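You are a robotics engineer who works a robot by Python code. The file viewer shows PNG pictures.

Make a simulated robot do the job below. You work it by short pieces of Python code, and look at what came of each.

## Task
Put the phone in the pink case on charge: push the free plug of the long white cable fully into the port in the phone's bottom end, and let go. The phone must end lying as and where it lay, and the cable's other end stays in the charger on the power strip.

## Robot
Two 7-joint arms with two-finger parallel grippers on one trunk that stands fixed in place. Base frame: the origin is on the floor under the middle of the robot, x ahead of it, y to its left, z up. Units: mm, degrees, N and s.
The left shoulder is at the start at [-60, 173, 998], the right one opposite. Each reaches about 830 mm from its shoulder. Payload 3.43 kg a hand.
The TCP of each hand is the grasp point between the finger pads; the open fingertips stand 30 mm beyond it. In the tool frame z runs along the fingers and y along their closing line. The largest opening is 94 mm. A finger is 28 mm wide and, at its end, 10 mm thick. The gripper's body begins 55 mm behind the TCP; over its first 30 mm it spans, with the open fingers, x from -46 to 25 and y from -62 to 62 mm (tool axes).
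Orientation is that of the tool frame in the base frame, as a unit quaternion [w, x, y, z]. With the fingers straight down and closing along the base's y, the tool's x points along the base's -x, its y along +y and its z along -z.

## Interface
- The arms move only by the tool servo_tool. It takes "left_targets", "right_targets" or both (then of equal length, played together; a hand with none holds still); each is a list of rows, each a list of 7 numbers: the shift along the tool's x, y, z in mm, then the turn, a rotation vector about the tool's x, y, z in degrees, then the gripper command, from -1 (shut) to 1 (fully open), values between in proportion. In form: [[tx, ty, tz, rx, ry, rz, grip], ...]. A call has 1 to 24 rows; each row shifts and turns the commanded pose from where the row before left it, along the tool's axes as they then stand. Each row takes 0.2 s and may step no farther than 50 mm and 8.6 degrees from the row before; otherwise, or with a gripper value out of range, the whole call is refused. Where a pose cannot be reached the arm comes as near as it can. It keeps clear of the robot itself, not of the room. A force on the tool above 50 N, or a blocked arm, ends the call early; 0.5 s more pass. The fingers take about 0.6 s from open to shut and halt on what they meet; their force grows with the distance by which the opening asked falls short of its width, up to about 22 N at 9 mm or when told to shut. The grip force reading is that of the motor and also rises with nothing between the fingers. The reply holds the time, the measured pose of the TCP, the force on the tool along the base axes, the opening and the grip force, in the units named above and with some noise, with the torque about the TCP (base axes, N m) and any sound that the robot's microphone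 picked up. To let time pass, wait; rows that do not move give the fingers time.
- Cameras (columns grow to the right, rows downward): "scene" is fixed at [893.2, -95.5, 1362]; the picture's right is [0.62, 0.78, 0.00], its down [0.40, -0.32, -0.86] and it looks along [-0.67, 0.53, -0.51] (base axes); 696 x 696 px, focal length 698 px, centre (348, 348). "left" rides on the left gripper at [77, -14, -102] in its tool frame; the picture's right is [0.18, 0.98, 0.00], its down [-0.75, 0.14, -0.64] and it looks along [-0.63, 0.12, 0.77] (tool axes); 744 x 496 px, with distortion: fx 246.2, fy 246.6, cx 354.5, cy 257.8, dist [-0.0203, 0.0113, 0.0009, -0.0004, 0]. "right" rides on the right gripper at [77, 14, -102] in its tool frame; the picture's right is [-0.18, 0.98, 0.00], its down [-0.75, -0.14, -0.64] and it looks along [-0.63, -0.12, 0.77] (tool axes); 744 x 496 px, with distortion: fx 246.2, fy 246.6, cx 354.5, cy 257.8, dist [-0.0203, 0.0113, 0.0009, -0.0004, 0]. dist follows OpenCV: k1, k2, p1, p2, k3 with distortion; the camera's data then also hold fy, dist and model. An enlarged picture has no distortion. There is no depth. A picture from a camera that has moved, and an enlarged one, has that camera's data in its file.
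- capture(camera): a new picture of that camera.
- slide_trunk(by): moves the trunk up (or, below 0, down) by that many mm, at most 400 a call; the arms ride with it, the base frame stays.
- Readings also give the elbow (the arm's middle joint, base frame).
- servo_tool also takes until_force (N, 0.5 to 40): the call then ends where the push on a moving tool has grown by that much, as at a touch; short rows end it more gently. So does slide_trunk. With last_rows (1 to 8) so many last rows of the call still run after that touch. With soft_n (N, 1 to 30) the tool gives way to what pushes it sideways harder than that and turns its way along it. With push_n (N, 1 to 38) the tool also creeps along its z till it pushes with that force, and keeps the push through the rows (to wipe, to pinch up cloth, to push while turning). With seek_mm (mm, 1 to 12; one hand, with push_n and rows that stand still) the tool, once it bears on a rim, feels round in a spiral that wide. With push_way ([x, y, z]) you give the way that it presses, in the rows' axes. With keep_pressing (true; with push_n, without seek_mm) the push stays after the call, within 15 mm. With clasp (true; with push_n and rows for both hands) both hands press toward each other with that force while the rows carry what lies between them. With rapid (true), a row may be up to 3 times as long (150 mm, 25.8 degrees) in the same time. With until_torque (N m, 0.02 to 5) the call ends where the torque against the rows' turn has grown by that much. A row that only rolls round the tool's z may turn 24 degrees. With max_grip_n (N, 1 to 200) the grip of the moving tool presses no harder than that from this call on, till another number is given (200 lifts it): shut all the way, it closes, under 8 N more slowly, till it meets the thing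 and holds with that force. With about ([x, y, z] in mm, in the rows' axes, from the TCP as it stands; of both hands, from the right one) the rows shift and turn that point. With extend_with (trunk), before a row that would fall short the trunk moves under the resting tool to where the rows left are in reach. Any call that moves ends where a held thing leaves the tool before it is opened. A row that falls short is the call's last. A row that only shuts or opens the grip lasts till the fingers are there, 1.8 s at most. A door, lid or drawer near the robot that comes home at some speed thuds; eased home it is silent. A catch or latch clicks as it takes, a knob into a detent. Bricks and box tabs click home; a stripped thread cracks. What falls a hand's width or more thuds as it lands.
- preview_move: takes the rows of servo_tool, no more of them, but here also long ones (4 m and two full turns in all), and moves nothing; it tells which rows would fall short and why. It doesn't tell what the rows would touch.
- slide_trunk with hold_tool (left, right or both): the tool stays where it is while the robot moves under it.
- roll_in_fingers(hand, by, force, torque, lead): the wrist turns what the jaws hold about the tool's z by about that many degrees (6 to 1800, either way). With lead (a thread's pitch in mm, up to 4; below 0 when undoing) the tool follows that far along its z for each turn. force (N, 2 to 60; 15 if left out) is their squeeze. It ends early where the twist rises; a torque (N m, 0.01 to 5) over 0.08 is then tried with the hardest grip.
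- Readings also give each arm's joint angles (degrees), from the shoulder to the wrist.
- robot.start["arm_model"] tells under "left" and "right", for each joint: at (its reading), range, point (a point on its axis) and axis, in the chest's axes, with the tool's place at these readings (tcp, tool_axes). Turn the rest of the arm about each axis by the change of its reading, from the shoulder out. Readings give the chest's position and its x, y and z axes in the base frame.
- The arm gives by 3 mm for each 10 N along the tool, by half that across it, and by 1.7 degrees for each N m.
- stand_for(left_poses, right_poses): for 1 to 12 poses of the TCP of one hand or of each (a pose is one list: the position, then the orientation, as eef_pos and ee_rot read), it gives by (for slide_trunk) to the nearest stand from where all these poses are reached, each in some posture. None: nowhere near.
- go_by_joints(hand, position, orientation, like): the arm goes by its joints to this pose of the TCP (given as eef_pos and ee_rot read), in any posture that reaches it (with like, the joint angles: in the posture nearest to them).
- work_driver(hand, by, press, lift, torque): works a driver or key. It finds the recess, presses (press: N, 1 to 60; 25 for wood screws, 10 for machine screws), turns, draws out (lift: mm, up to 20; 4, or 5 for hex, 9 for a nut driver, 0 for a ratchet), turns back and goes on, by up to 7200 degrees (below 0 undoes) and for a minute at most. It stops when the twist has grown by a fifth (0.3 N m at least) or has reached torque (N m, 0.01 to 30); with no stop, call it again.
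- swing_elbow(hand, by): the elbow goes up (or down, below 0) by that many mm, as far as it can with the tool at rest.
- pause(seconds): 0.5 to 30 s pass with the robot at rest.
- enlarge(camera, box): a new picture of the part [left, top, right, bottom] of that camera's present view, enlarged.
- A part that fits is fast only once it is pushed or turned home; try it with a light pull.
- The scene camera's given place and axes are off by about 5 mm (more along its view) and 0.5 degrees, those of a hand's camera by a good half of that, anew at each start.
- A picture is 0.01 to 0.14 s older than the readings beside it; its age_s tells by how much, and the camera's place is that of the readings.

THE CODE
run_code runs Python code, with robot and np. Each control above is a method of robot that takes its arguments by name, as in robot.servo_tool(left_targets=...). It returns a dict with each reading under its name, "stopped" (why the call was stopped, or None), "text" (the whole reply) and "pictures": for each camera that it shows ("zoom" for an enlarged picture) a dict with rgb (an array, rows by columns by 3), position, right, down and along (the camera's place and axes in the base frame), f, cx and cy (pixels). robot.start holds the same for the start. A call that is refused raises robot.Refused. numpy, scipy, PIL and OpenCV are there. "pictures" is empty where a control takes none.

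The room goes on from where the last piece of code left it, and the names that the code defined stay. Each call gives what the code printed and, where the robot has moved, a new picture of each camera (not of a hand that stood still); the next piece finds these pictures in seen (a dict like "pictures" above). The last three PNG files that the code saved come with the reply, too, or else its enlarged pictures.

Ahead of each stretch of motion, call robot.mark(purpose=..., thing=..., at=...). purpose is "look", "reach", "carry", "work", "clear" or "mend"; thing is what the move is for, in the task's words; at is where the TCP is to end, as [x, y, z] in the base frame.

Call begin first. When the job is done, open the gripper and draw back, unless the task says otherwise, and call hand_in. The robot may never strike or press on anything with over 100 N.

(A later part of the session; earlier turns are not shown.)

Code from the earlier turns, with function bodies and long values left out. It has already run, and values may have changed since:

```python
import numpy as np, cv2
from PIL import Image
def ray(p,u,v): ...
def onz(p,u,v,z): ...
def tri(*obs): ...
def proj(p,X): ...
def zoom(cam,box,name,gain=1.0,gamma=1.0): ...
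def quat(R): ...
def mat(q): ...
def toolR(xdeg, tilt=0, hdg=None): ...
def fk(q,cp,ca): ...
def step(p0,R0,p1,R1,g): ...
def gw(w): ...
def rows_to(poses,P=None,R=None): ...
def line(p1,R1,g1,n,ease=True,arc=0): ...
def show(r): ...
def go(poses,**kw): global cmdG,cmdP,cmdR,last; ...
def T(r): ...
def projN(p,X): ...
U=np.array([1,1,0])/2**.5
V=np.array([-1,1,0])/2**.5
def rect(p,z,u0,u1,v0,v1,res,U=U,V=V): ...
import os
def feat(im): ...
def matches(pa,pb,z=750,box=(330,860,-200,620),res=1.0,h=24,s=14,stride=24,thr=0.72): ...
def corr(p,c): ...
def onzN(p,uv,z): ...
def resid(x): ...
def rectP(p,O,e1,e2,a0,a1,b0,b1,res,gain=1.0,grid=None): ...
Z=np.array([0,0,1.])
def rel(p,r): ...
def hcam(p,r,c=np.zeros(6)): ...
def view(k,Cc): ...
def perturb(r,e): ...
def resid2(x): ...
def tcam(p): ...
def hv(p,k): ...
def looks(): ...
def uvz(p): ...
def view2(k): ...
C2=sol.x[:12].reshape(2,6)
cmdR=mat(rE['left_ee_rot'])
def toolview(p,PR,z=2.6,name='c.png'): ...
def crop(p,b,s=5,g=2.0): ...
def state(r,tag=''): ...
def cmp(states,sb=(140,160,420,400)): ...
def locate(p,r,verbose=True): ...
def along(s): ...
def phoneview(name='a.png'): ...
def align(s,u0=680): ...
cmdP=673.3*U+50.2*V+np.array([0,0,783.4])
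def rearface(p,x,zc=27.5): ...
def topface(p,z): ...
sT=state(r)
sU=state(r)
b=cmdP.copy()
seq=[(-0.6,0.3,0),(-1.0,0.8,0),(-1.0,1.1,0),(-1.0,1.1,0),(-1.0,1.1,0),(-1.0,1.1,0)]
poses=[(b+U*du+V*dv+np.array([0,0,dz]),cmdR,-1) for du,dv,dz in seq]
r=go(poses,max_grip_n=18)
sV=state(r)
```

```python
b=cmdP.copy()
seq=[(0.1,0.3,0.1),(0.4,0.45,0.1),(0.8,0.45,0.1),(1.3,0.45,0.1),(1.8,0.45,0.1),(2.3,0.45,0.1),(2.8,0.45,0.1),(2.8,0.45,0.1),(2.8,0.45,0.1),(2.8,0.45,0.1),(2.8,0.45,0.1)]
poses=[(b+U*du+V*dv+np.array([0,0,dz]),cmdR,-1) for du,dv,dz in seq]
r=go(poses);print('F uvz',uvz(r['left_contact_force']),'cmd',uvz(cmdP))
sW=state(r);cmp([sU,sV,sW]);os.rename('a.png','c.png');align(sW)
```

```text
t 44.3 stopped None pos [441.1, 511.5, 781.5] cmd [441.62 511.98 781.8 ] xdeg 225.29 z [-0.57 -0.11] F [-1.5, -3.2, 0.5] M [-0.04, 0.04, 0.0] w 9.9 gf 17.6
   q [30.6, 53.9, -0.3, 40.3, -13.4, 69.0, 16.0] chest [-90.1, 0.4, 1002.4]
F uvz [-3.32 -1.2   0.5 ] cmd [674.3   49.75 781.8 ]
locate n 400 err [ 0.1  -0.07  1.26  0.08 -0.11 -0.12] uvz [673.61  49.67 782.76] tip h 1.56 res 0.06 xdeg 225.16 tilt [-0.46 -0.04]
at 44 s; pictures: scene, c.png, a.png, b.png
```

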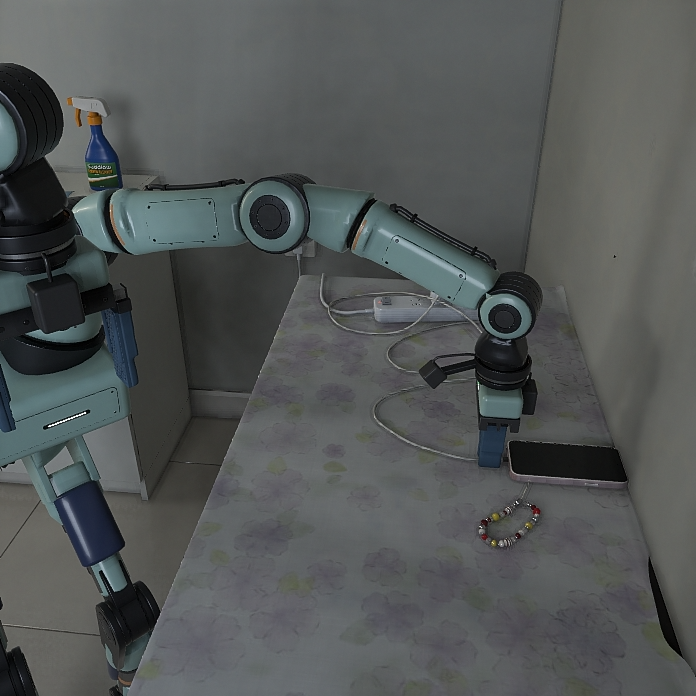

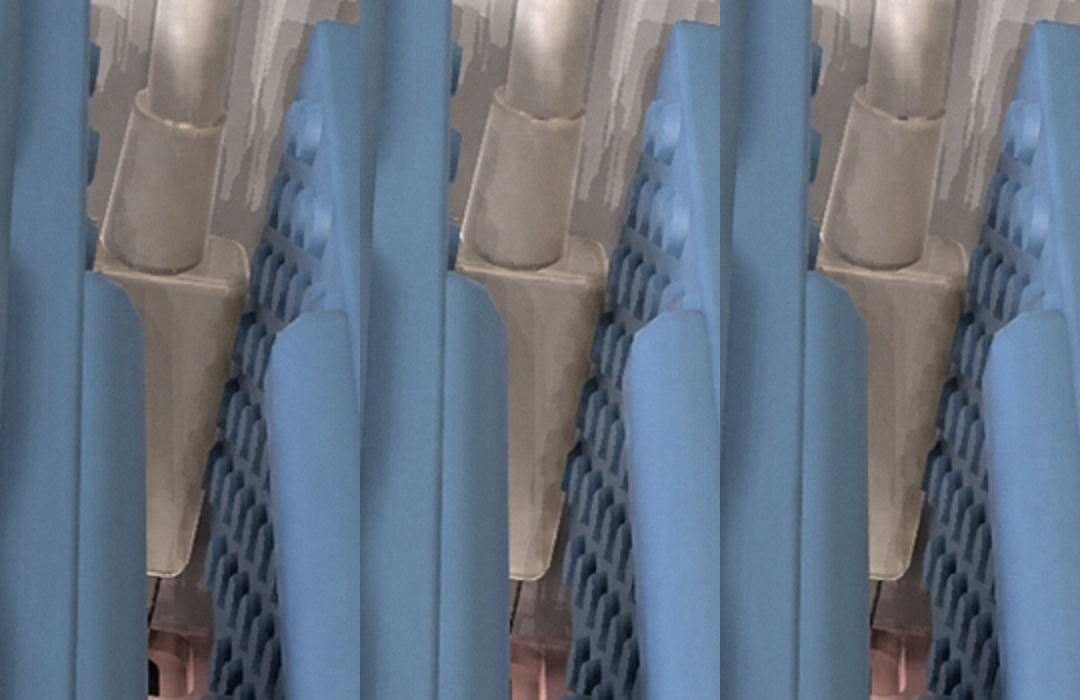

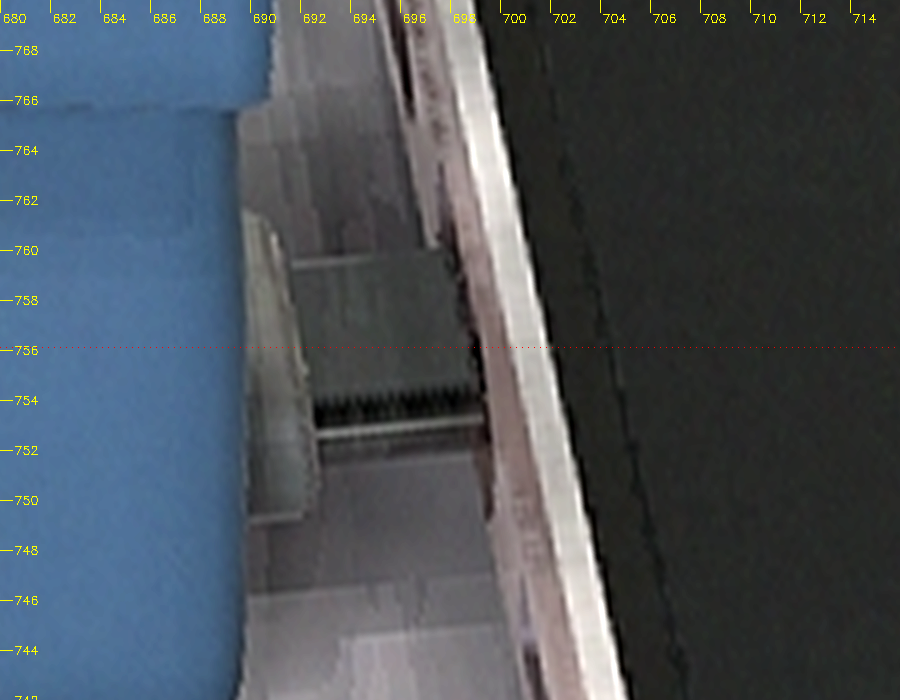

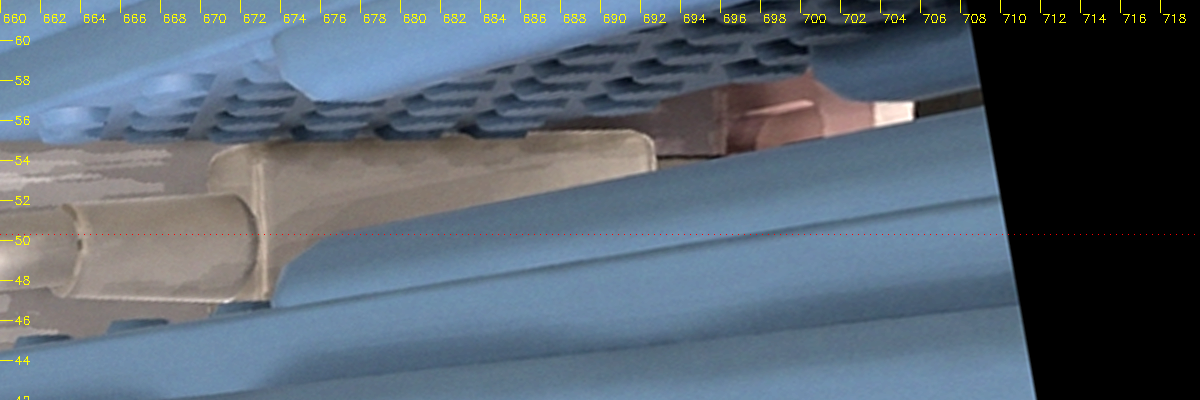

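```python
b=cmdP.copy()
ds=np.arange(0.5,6.6,0.5)
poses=[(b+U*d+V*0.12*d+np.array([0,0,min(0.4,0.1*d)]),cmdR,-1) for d in ds]
r=go(poses+[poses[-1]]*4);print('F uvz',uvz(r['left_contact_force']),'cmd',uvz(cmdP));print(r['text'].split('chest axes')[1])
sX=state(r);cmp([sU,sW,sX]);os.rename('a.png','c.png');align(sX)
```

```text
t 47.8 stopped None pos [442.9, 512.7, 782.3] cmd [445.67 517.13 782.2 ] xdeg 225.29 z [-1.22 -0.63] F [-9.1, -10.4, 0.8] M [-0.27, 0.24, 0.0] w 9.9 gf 17.7
   q [30.8, 56.2, -0.1, 35.3, -13.0, 72.3, 15.2] chest [-89.2, -1.0, 1001.0]
F uvz [-13.79  -0.92   0.8 ] cmd [680.8   50.53 782.2 ]
: [[0.9892, 0.0001, -0.1464], [0.0, 1.0, 0.0008], [0.1464, -0.0008, 0.9892]]
locate n 399 err [-0.23  0.39  0.65  0.02 -0.18 -0.14] uvz [675.82  49.79 782.95] tip h 1.75 res 0.06 xdeg 225.15 tilt [-1.05 -0.61]
at 48 s; pictures: scene, c.png, a.png, b.png
```

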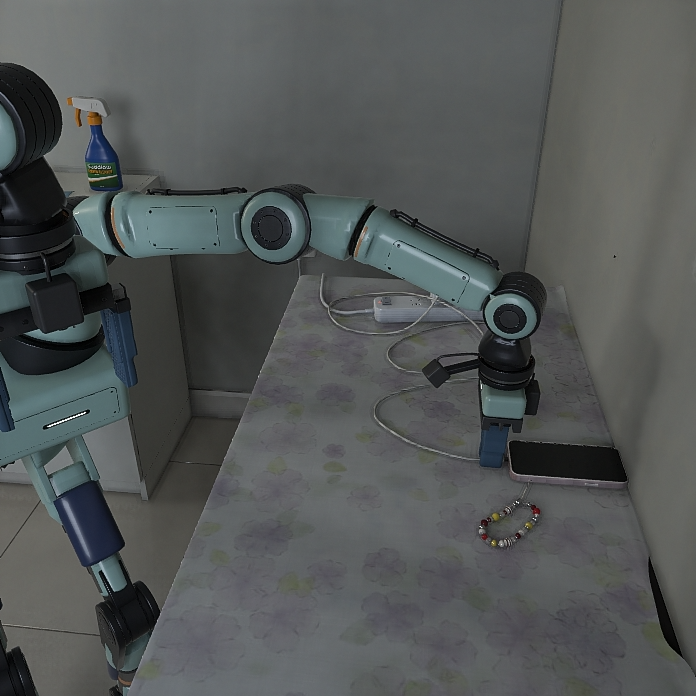

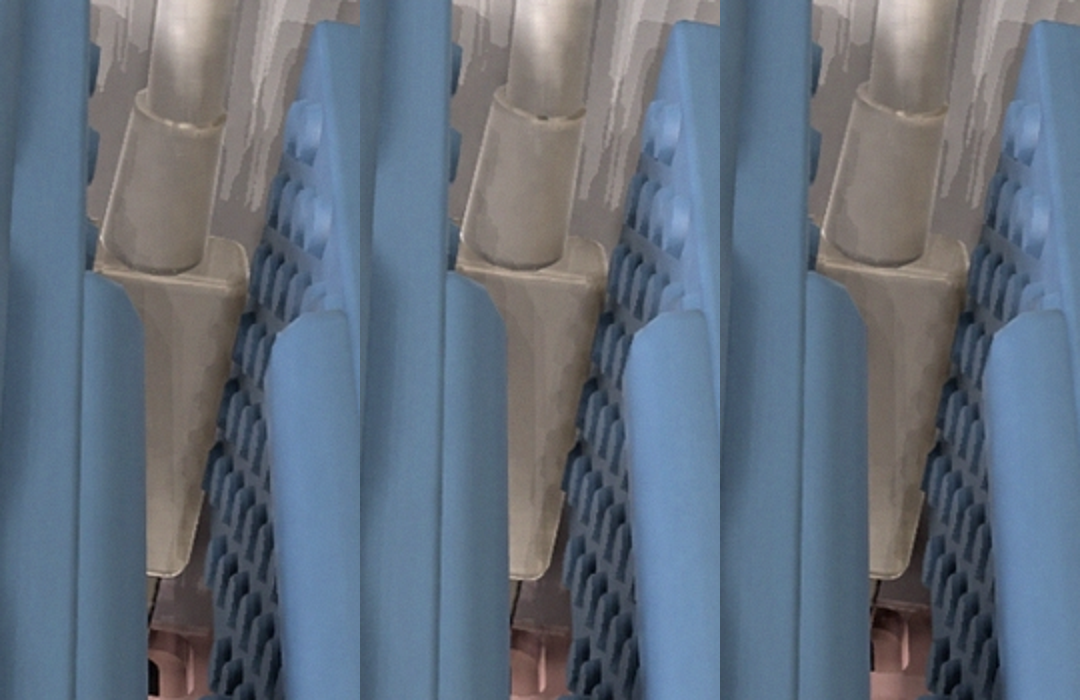

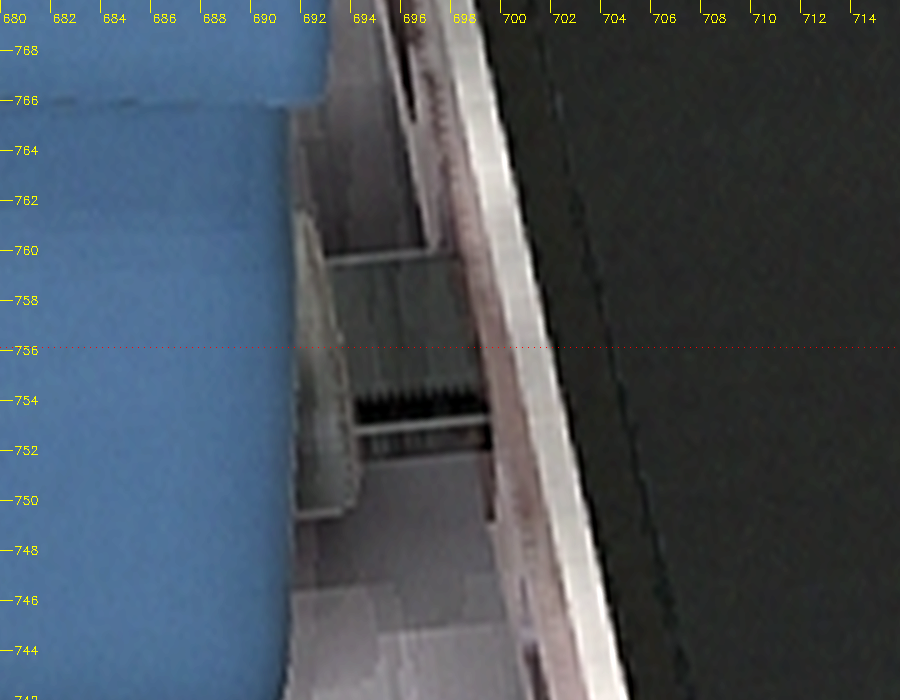

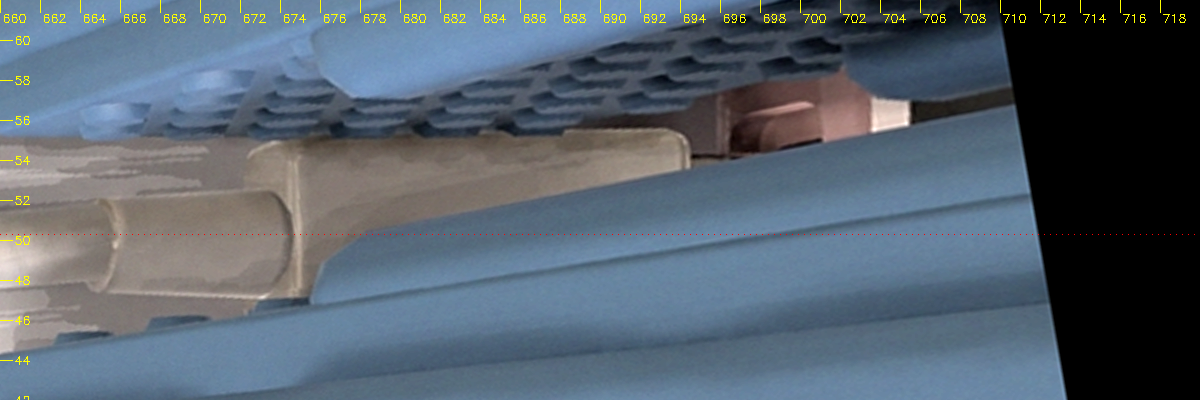

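```python
b=cmdP.copy()
ds=np.arange(0.5,3.1,0.5)
poses=[(b+U*d+V*0.12*d+np.array([0,0,0.1*d]),cmdR,-1) for d in ds]
print(robot.preview_move(left_targets=rows_to(poses))['text'])
r=go(poses+[poses[-1]]*3);print('F uvz',uvz(r['left_contact_force']),'cmd',uvz(cmdP));print(r['text'].split('chest axes')[1])
sY=state(r);cmp([sW,sX,sY]);os.rename('a.png','c.png');align(sY)
```

```text
every row is in reach
t 49.7 stopped None pos [444.0, 515.1, 780.7] cmd [447.53 519.5  782.5 ] xdeg 225.18 z [-1.18 -0.74] F [-9.4, -10.2, 1.5] M [-0.27, 0.28, -0.03] w 9.9 gf 17.3
   q [30.9, 57.9, 0.0, 31.9, -12.9, 74.2, 14.6] chest [-89.3, -1.1, 1001.0]
F uvz [-13.86  -0.57   1.5 ] cmd [683.8   50.89 782.5 ]
: [[0.9892, 0.0001, -0.1463], [0.0, 1.0, 0.0009], [0.1463, -0.0009, 0.9892]]
locate n 391 err [ 0.29 -0.28  1.87 -0.05  0.04 -0.07] uvz [678.2   49.87 782.57] tip h 1.37 res 0.07 xdeg 225.11 tilt [-1.22 -0.79]
at 50 s; pictures: scene, c.png, a.png, b.png
```

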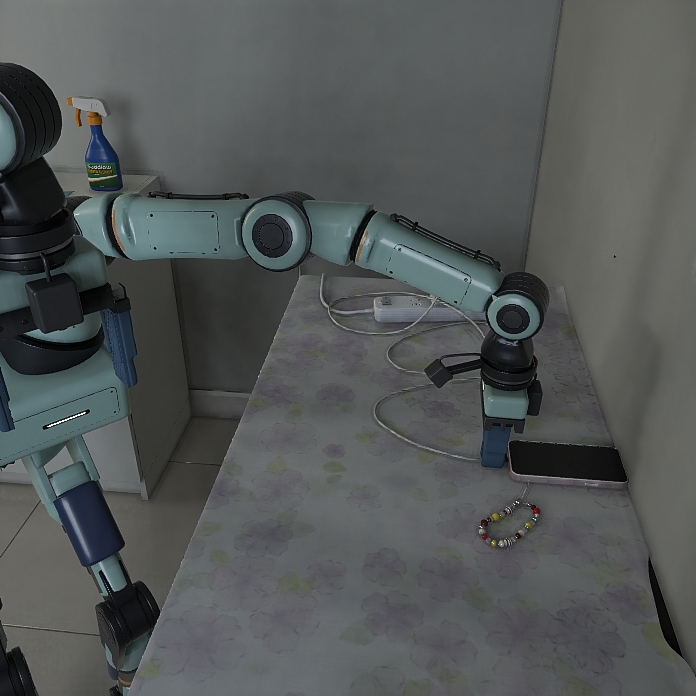

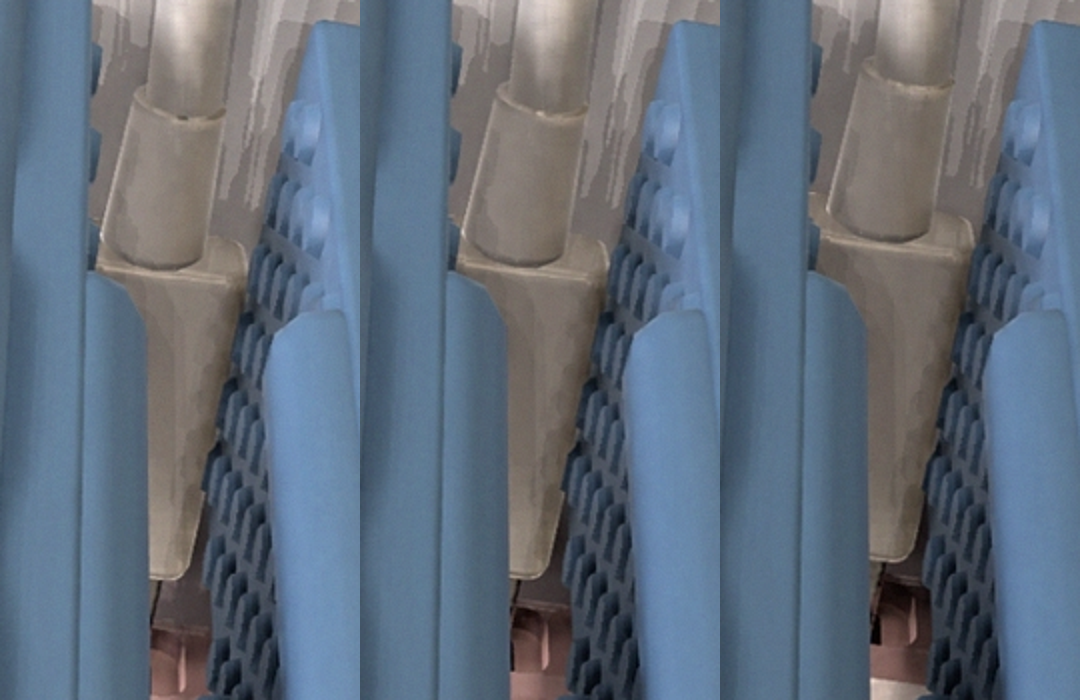

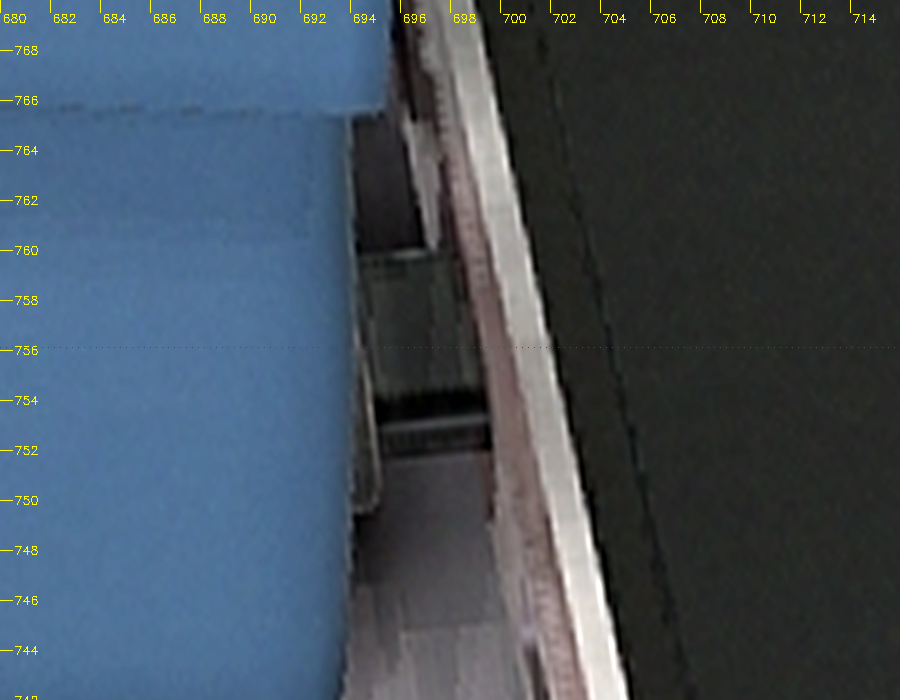

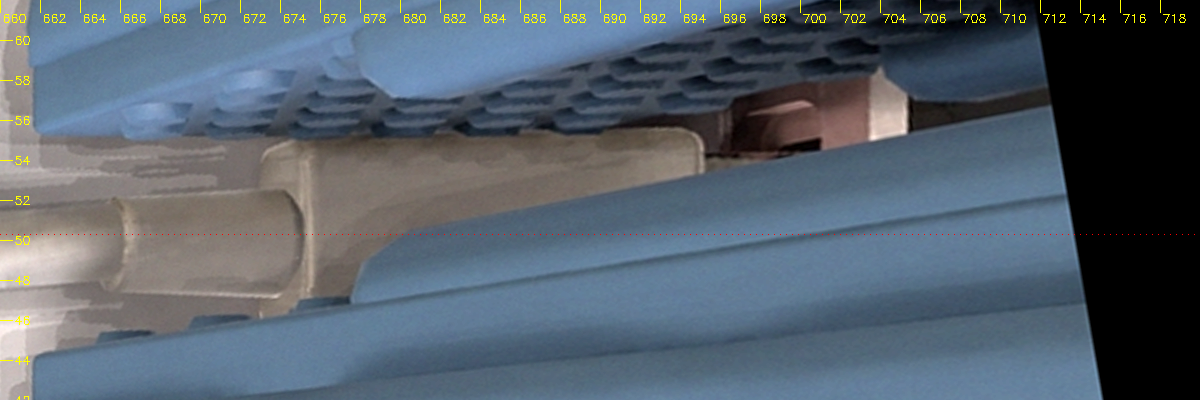

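```python
b=cmdP.copy()
seq=[(-2.5,-0.3,0,-1),(-5.0,-0.6,-0.2,-1),(-6.3,-0.8,-0.3,-1),(-6.3,-0.8,-0.3,gw(15)),(-6.3,-0.8,-0.3,gw(15))]
poses=[(b+U*du+V*dv+np.array([0,0,dz]),cmdR,g) for du,dv,dz,g in seq]
robot.mark(purpose='mend',thing='free plug of the long white cable',at=[float(a) for a in 659.5*U+50*V+[0,0,782]])
r=go(poses);print('F uvz',uvz(r['left_contact_force']),'cmd',uvz(cmdP))
sZ_=state(r);cmp([sY,sZ_]);os.rename('a.png','c.png');align(sZ_)
```

```text
t 51.0 stopped None pos [444.5, 516.0, 781.5] cmd [443.65 514.48 782.2 ] xdeg 225.18 z [-0.3   0.12] F [0.8, -1.1, 0.7] M [-0.01, -0.02, -0.01] w 14.8 gf 0.0
   q [30.8, 55.3, -0.3, 37.2, -13.2, 70.3, 15.4] chest [-90.0, 0.2, 1002.9]
F uvz [-0.21 -1.34  0.7 ] cmd [677.5   50.09 782.2 ]
locate n 391 err [-0.63 -0.3   1.06 -0.04  0.06  0.01] uvz [678.52  50.8  782.56] tip h 1.36 res 0.07 xdeg 225.19 tilt [-0.36  0.08]
at 51 s; pictures: scene, left, c.png, a.png, b.png
```

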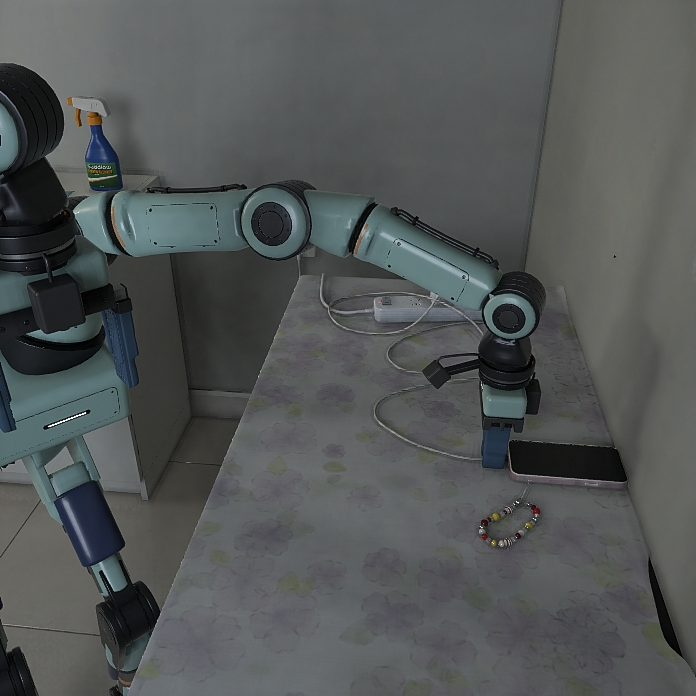

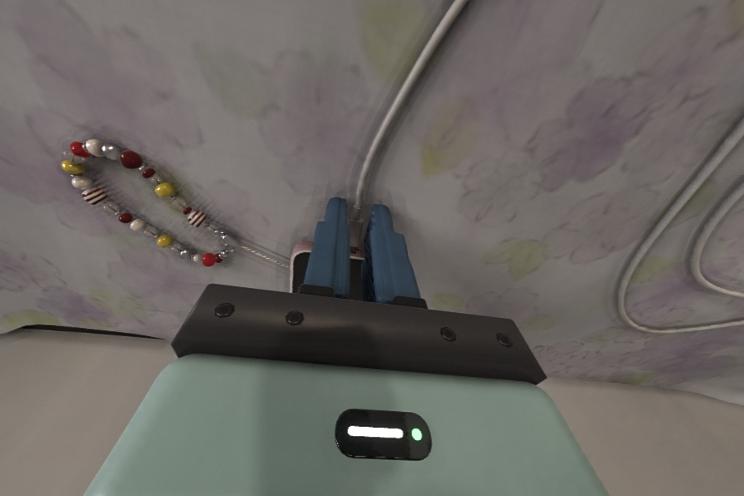

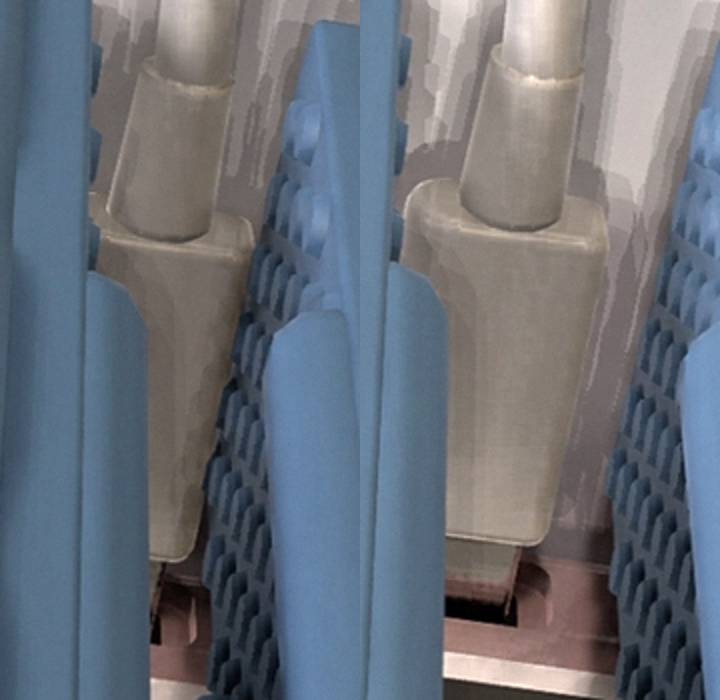

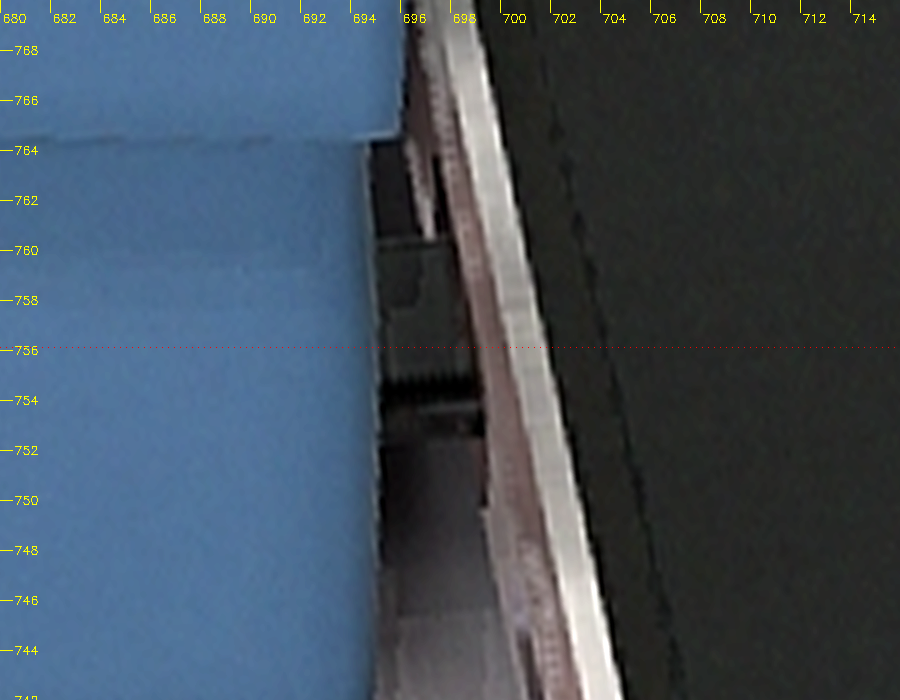

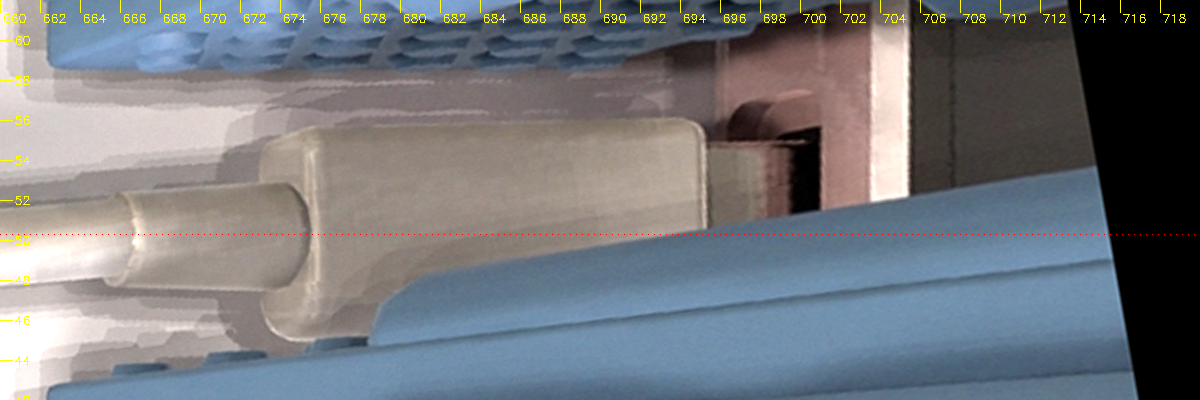

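```python
end=658.4*U+49.9*V+np.array([0,0,781.0])
poses=[]
for s,z in [(0.12,782.6),(0.35,782.8),(0.62,782.8),(0.85,782.4),(0.97,781.6),(1,781.0),(1,781.0)]:
    p=cmdP+(end-cmdP)*s;p[2]=z;poses.append((p,cmdR,gw(15)))
r=go(poses);print('F uvz',uvz(r['left_contact_force']),'cmd',uvz(cmdP))
s1=state(r)
def align2(s):
    sc2=corr(s['b'],C2[0])
    im=rectP(sc2,V*50.2,U,Z,664,712,742,770,0.04,2.2,2)
    y=int((770-756.0)/0.04);im[y,::6]=(255,0,0)
    Image.fromarray(im).save('a.png')
    im=rectP(hcam(s['a'],s['PR'],C2[1]),[0,0,755.0],U,V,636,712,38,64,0.06,2.2,2)
    y=int((64-50.3)/0.06);im[y,::6]=(255,0,0)
    Image.fromarray(im).save('b.png')
align2(s1)
```

```text
t 52.5 stopped None pos [431.2, 503.3, 780.6] cmd [430.27 500.84 781.  ] xdeg 225.18 z [-0.3   0.12] F [0.5, -0.4, 0.6] M [-0.02, -0.01, -0.04] w 14.8 gf 0.1
   q [30.2, 49.3, -0.8, 50.0, -13.6, 63.8, 17.3] chest [-90.0, 0.2, 1002.9]
F uvz [ 0.07 -0.64  0.6 ] cmd [658.4  49.9 781. ]
locate n 463 err [-0.48 -0.35  1.59 -0.01  0.   -0.01] uvz [660.2   51.08 782.19] tip h 0.99 res 0.07 xdeg 225.17 tilt [-0.3   0.12]
at 53 s; pictures: scene, left, a.png, b.png
```

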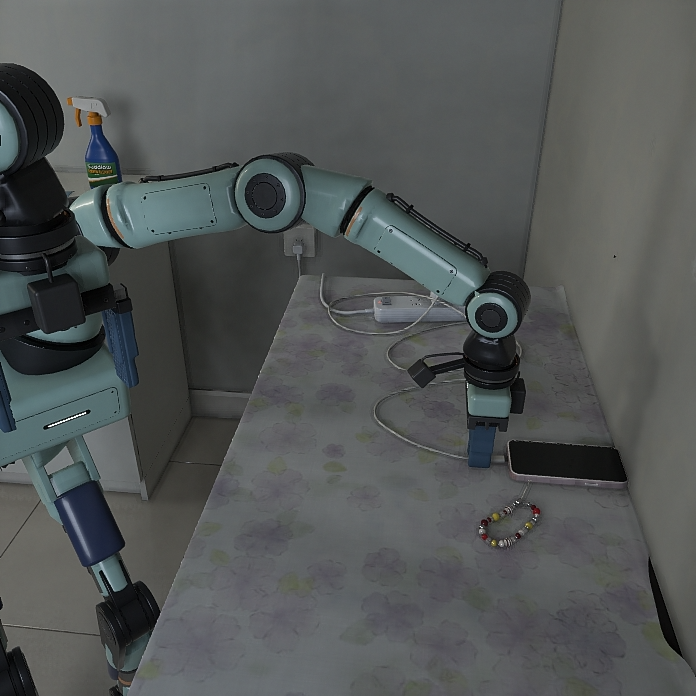

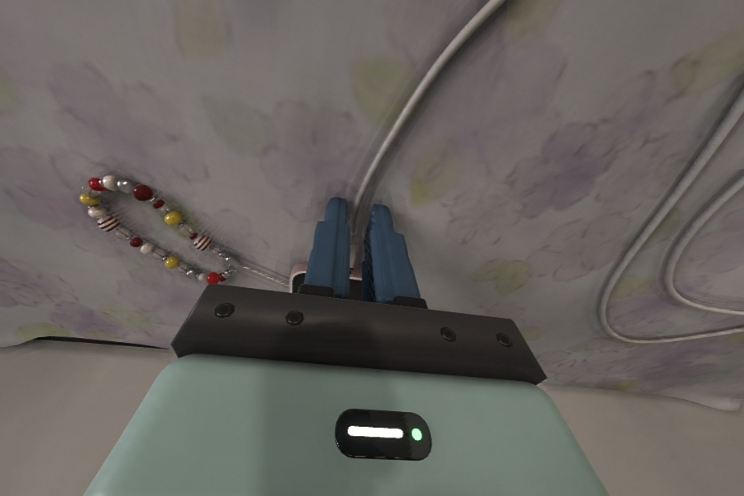

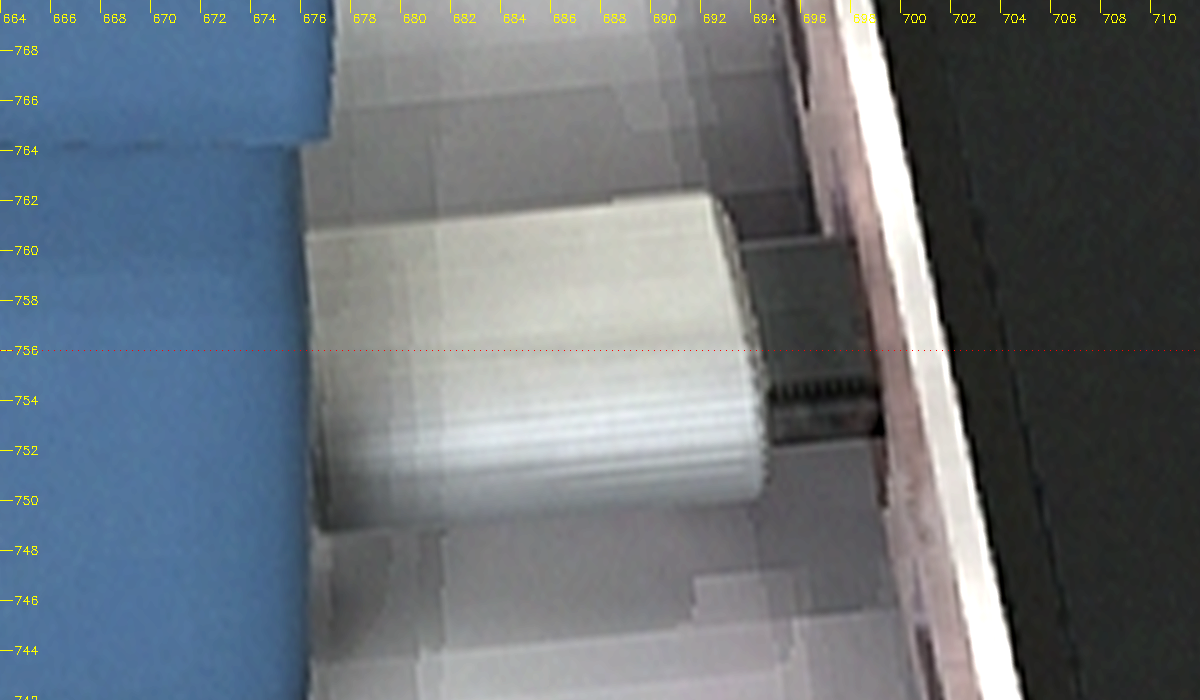

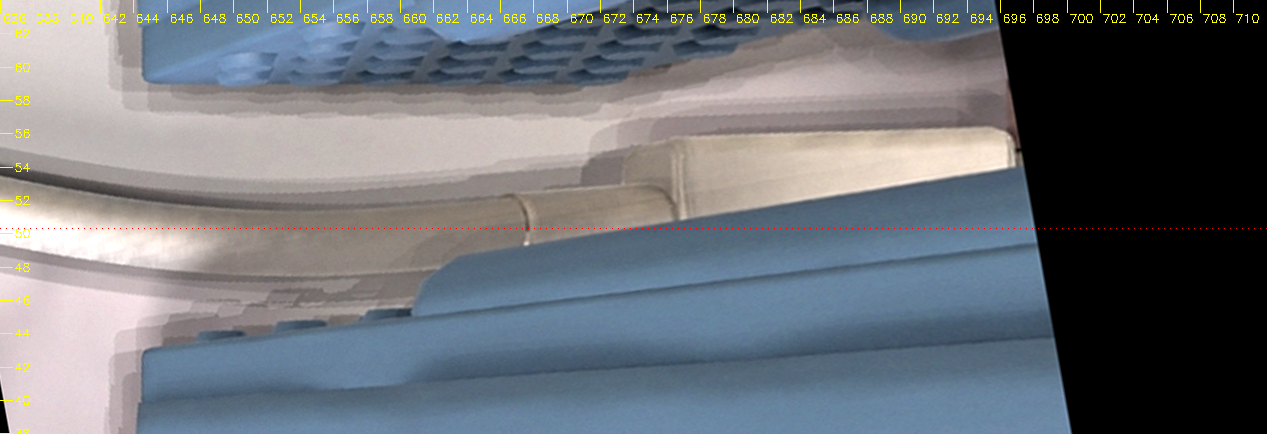

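```python
b=cmdP.copy()
p=b-0.9*U-0.8*V+np.array([0,0,-0.4])
poses=[(b+(p-b)*0.6,cmdR,gw(15)),(p,cmdR,gw(12)),(p,cmdR,-1),(p,cmdR,-1)]
r=go(poses,max_grip_n=8);print('F uvz',uvz(r['left_contact_force']),'cmd',uvz(cmdP))
s2=state(r);align2(s2)
```

```text
t 54.1 stopped None pos [430.9, 501.1, 780.8] cmd [430.2  499.64 780.6 ] xdeg 225.28 z [0.06 0.15] F [0.5, -0.7, 1.5] M [0.03, -0.03, 0.0] w 4.4 gf 9.0
   q [30.1, 48.9, -0.8, 51.0, -13.6, 62.9, 17.6] chest [-90.0, 0.0, 1002.9]
F uvz [-0.14 -0.85  1.5 ] cmd [657.5  49.1 780.6]
locate n 477 err [ 0.45 -0.65  1.67 -0.1   0.06 -0.06] uvz [658.88  48.87 782.47] tip h 1.27 res 0.10 xdeg 225.22 tilt [-0.    0.05]
at 54 s; pictures: scene, left, a.png, b.png
```

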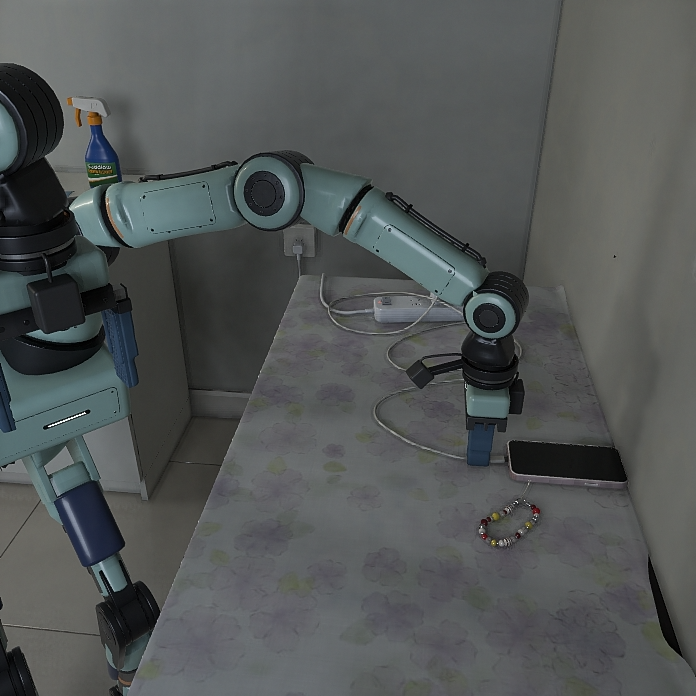

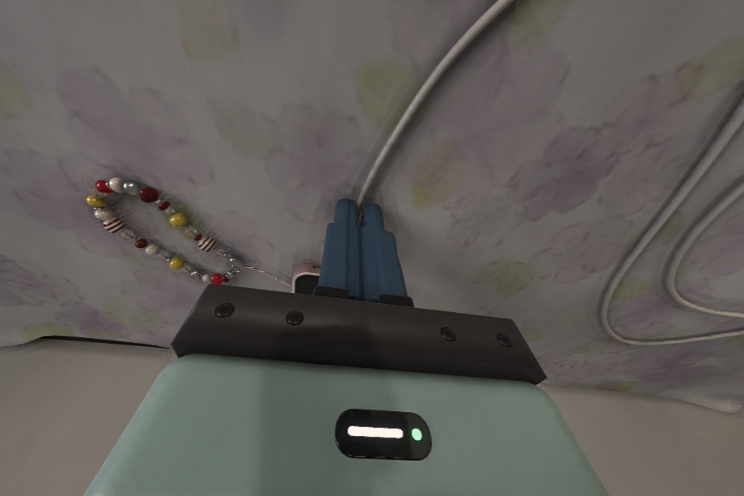

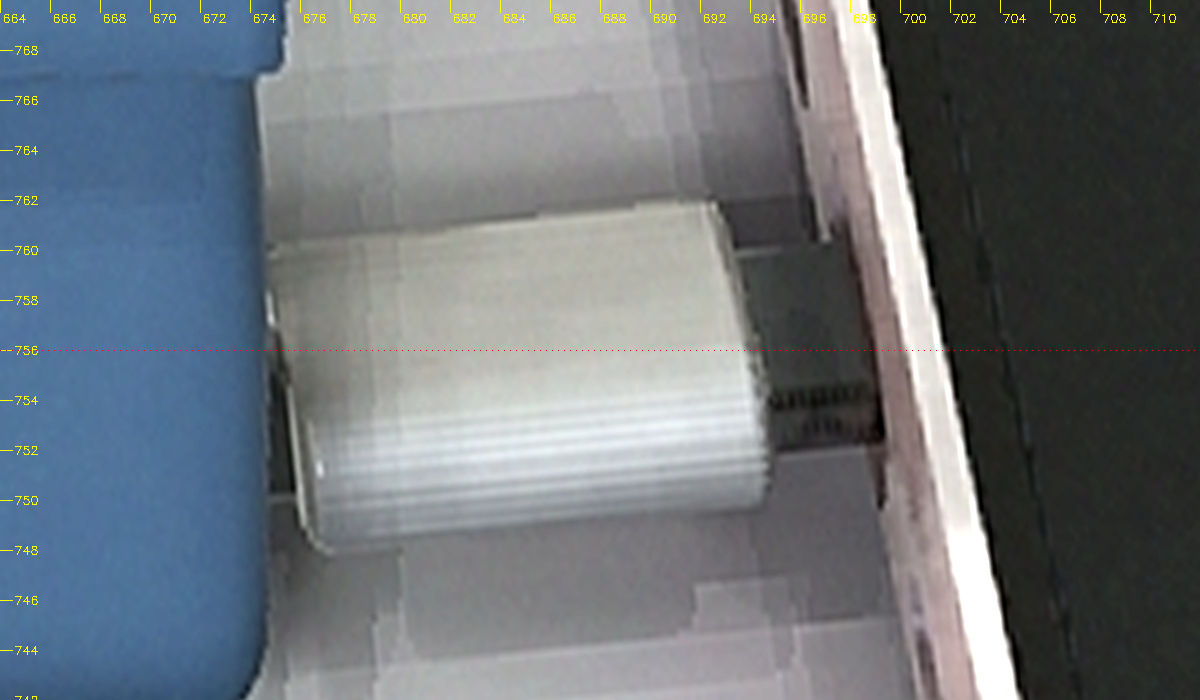

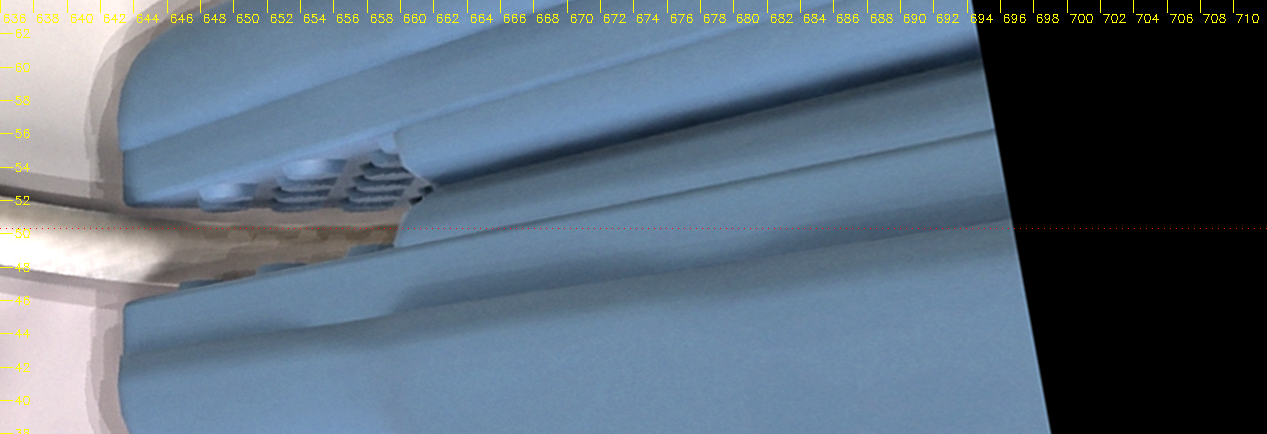

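```python
b=cmdP.copy()
seq=[(0.3,0.4,0.7),(0.7,0.8,1.4),(1.2,1.1,1.9),(1.8,1.1,1.9),(1.8,1.1,1.9),(1.8,1.1,1.9)]
poses=[(b+U*du+V*dv+np.array([0,0,dz]),cmdR,-1) for du,dv,dz in seq]
robot.mark(purpose='work',thing='free plug of the long white cable',at=[float(a) for a in 667*U+50.2*V+[0,0,783.8]])
r=go(poses);print('F uvz',uvz(r['left_contact_force']),'cmd',uvz(cmdP))
s3=state(r);align2(s3)
```

```text
t 55.4 stopped None pos [429.9, 502.1, 781.7] cmd [430.7  501.69 782.5 ] xdeg 225.18 z [-0.36 -0.03] F [-1.6, -3.5, -0.4] M [-0.12, 0.07, -0.02] w 4.3 gf 8.8
   q [30.3, 49.2, -0.7, 50.1, -13.5, 63.9, 17.2] chest [-90.1, 0.0, 1002.9]
F uvz [-3.61 -1.34 -0.4 ] cmd [659.3  50.2 782.5]
locate n 493 err [ 0.25  0.04  1.54 -0.09 -0.03 -0.02] uvz [659.23  50.9  783.24] tip h 2.04 res 0.08 xdeg 225.16 tilt [-0.34 -0.11]
at 55 s; pictures: scene, a.png, b.png
```

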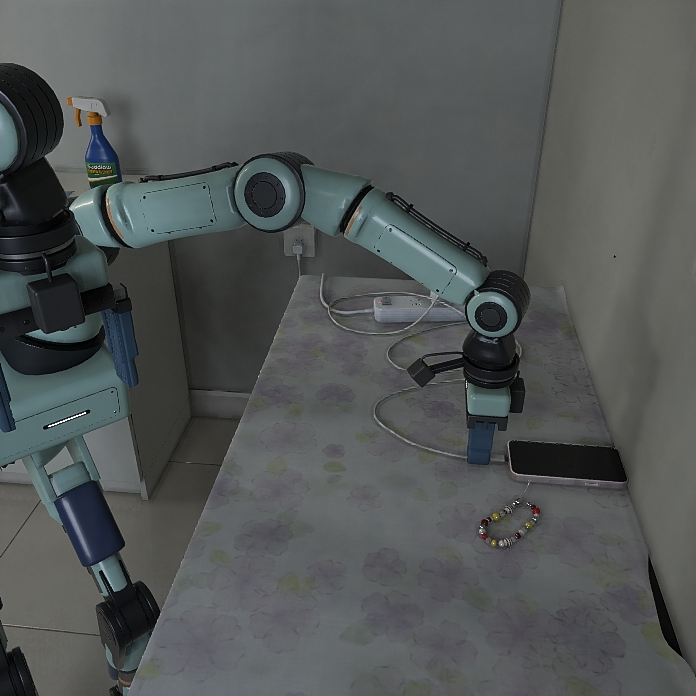

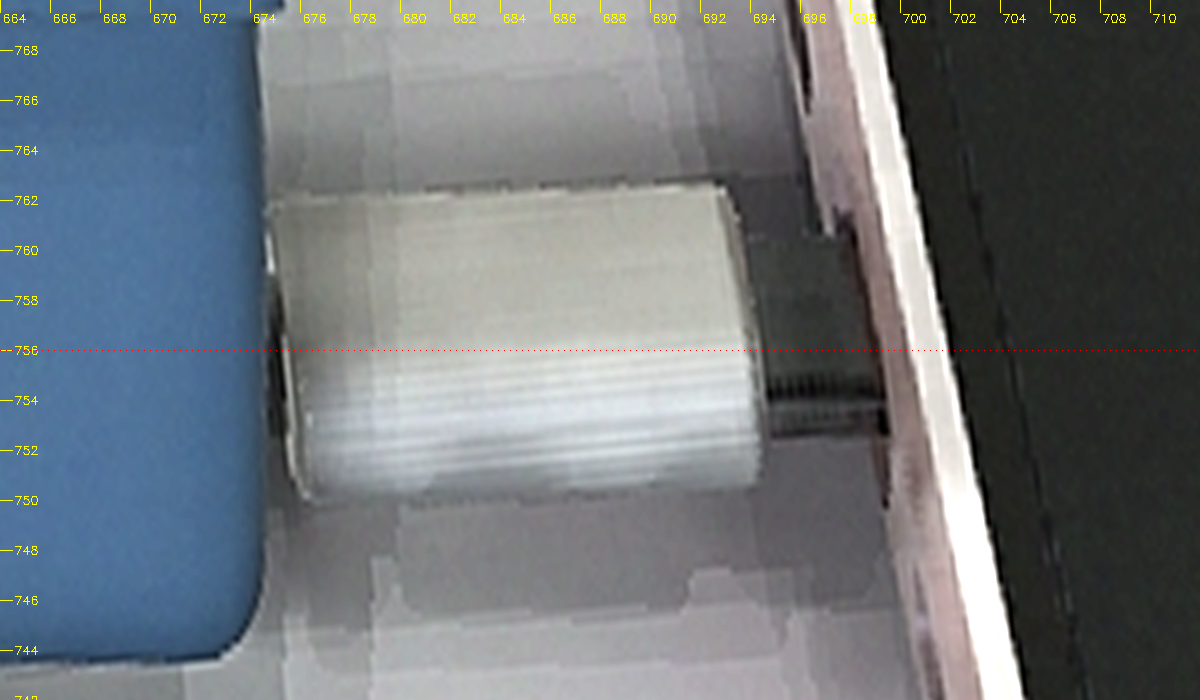

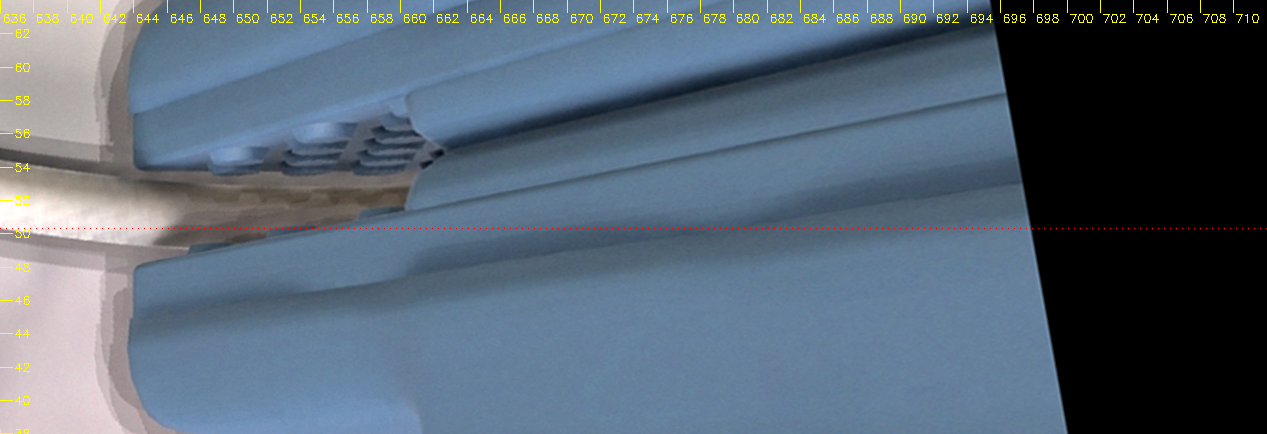

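```python
b=cmdP.copy()
ds=np.arange(0.7,10.6,0.7)
poses=[(b+U*d+V*0.04*d+np.array([0,0,min(0.5,0.3*d)]),cmdR,-1) for d in ds]
r=go(poses+[poses[-1]]*3,until_force=20);print('F uvz',uvz(r['left_contact_force']),'cmd',uvz(cmdP));print(r['text'].split('chest axes')[1])
s4=state(r);align2(s4)
```

```text
t 59.2 stopped None pos [433.6, 504.6, 781.8] cmd [437.83 509.41 783.  ] xdeg 225.18 z [-1.14 -0.85] F [-11.1, -10.6, 1.0] M [-0.32, 0.27, 0.01] w 4.3 gf 9.0
   q [30.5, 51.8, -0.5, 44.7, -13.0, 67.6, 16.3] chest [-90.6, -1.3, 1002.2]
F uvz [-15.34   0.35   1.  ] cmd [669.8   50.62 783.  ]
: [[0.9893, 0.0002, -0.1462], [0.0, 1.0, 0.001], [0.1462, -0.001, 0.9893]]
locate n 471 err [-0.28 -0.35  1.14 -0.02 -0.07 -0.08] uvz [662.96  50.16 782.94] tip h 1.74 res 0.08 xdeg 225.10 tilt [-1.07 -0.87]
at 59 s; pictures: scene, left, a.png, b.png
```

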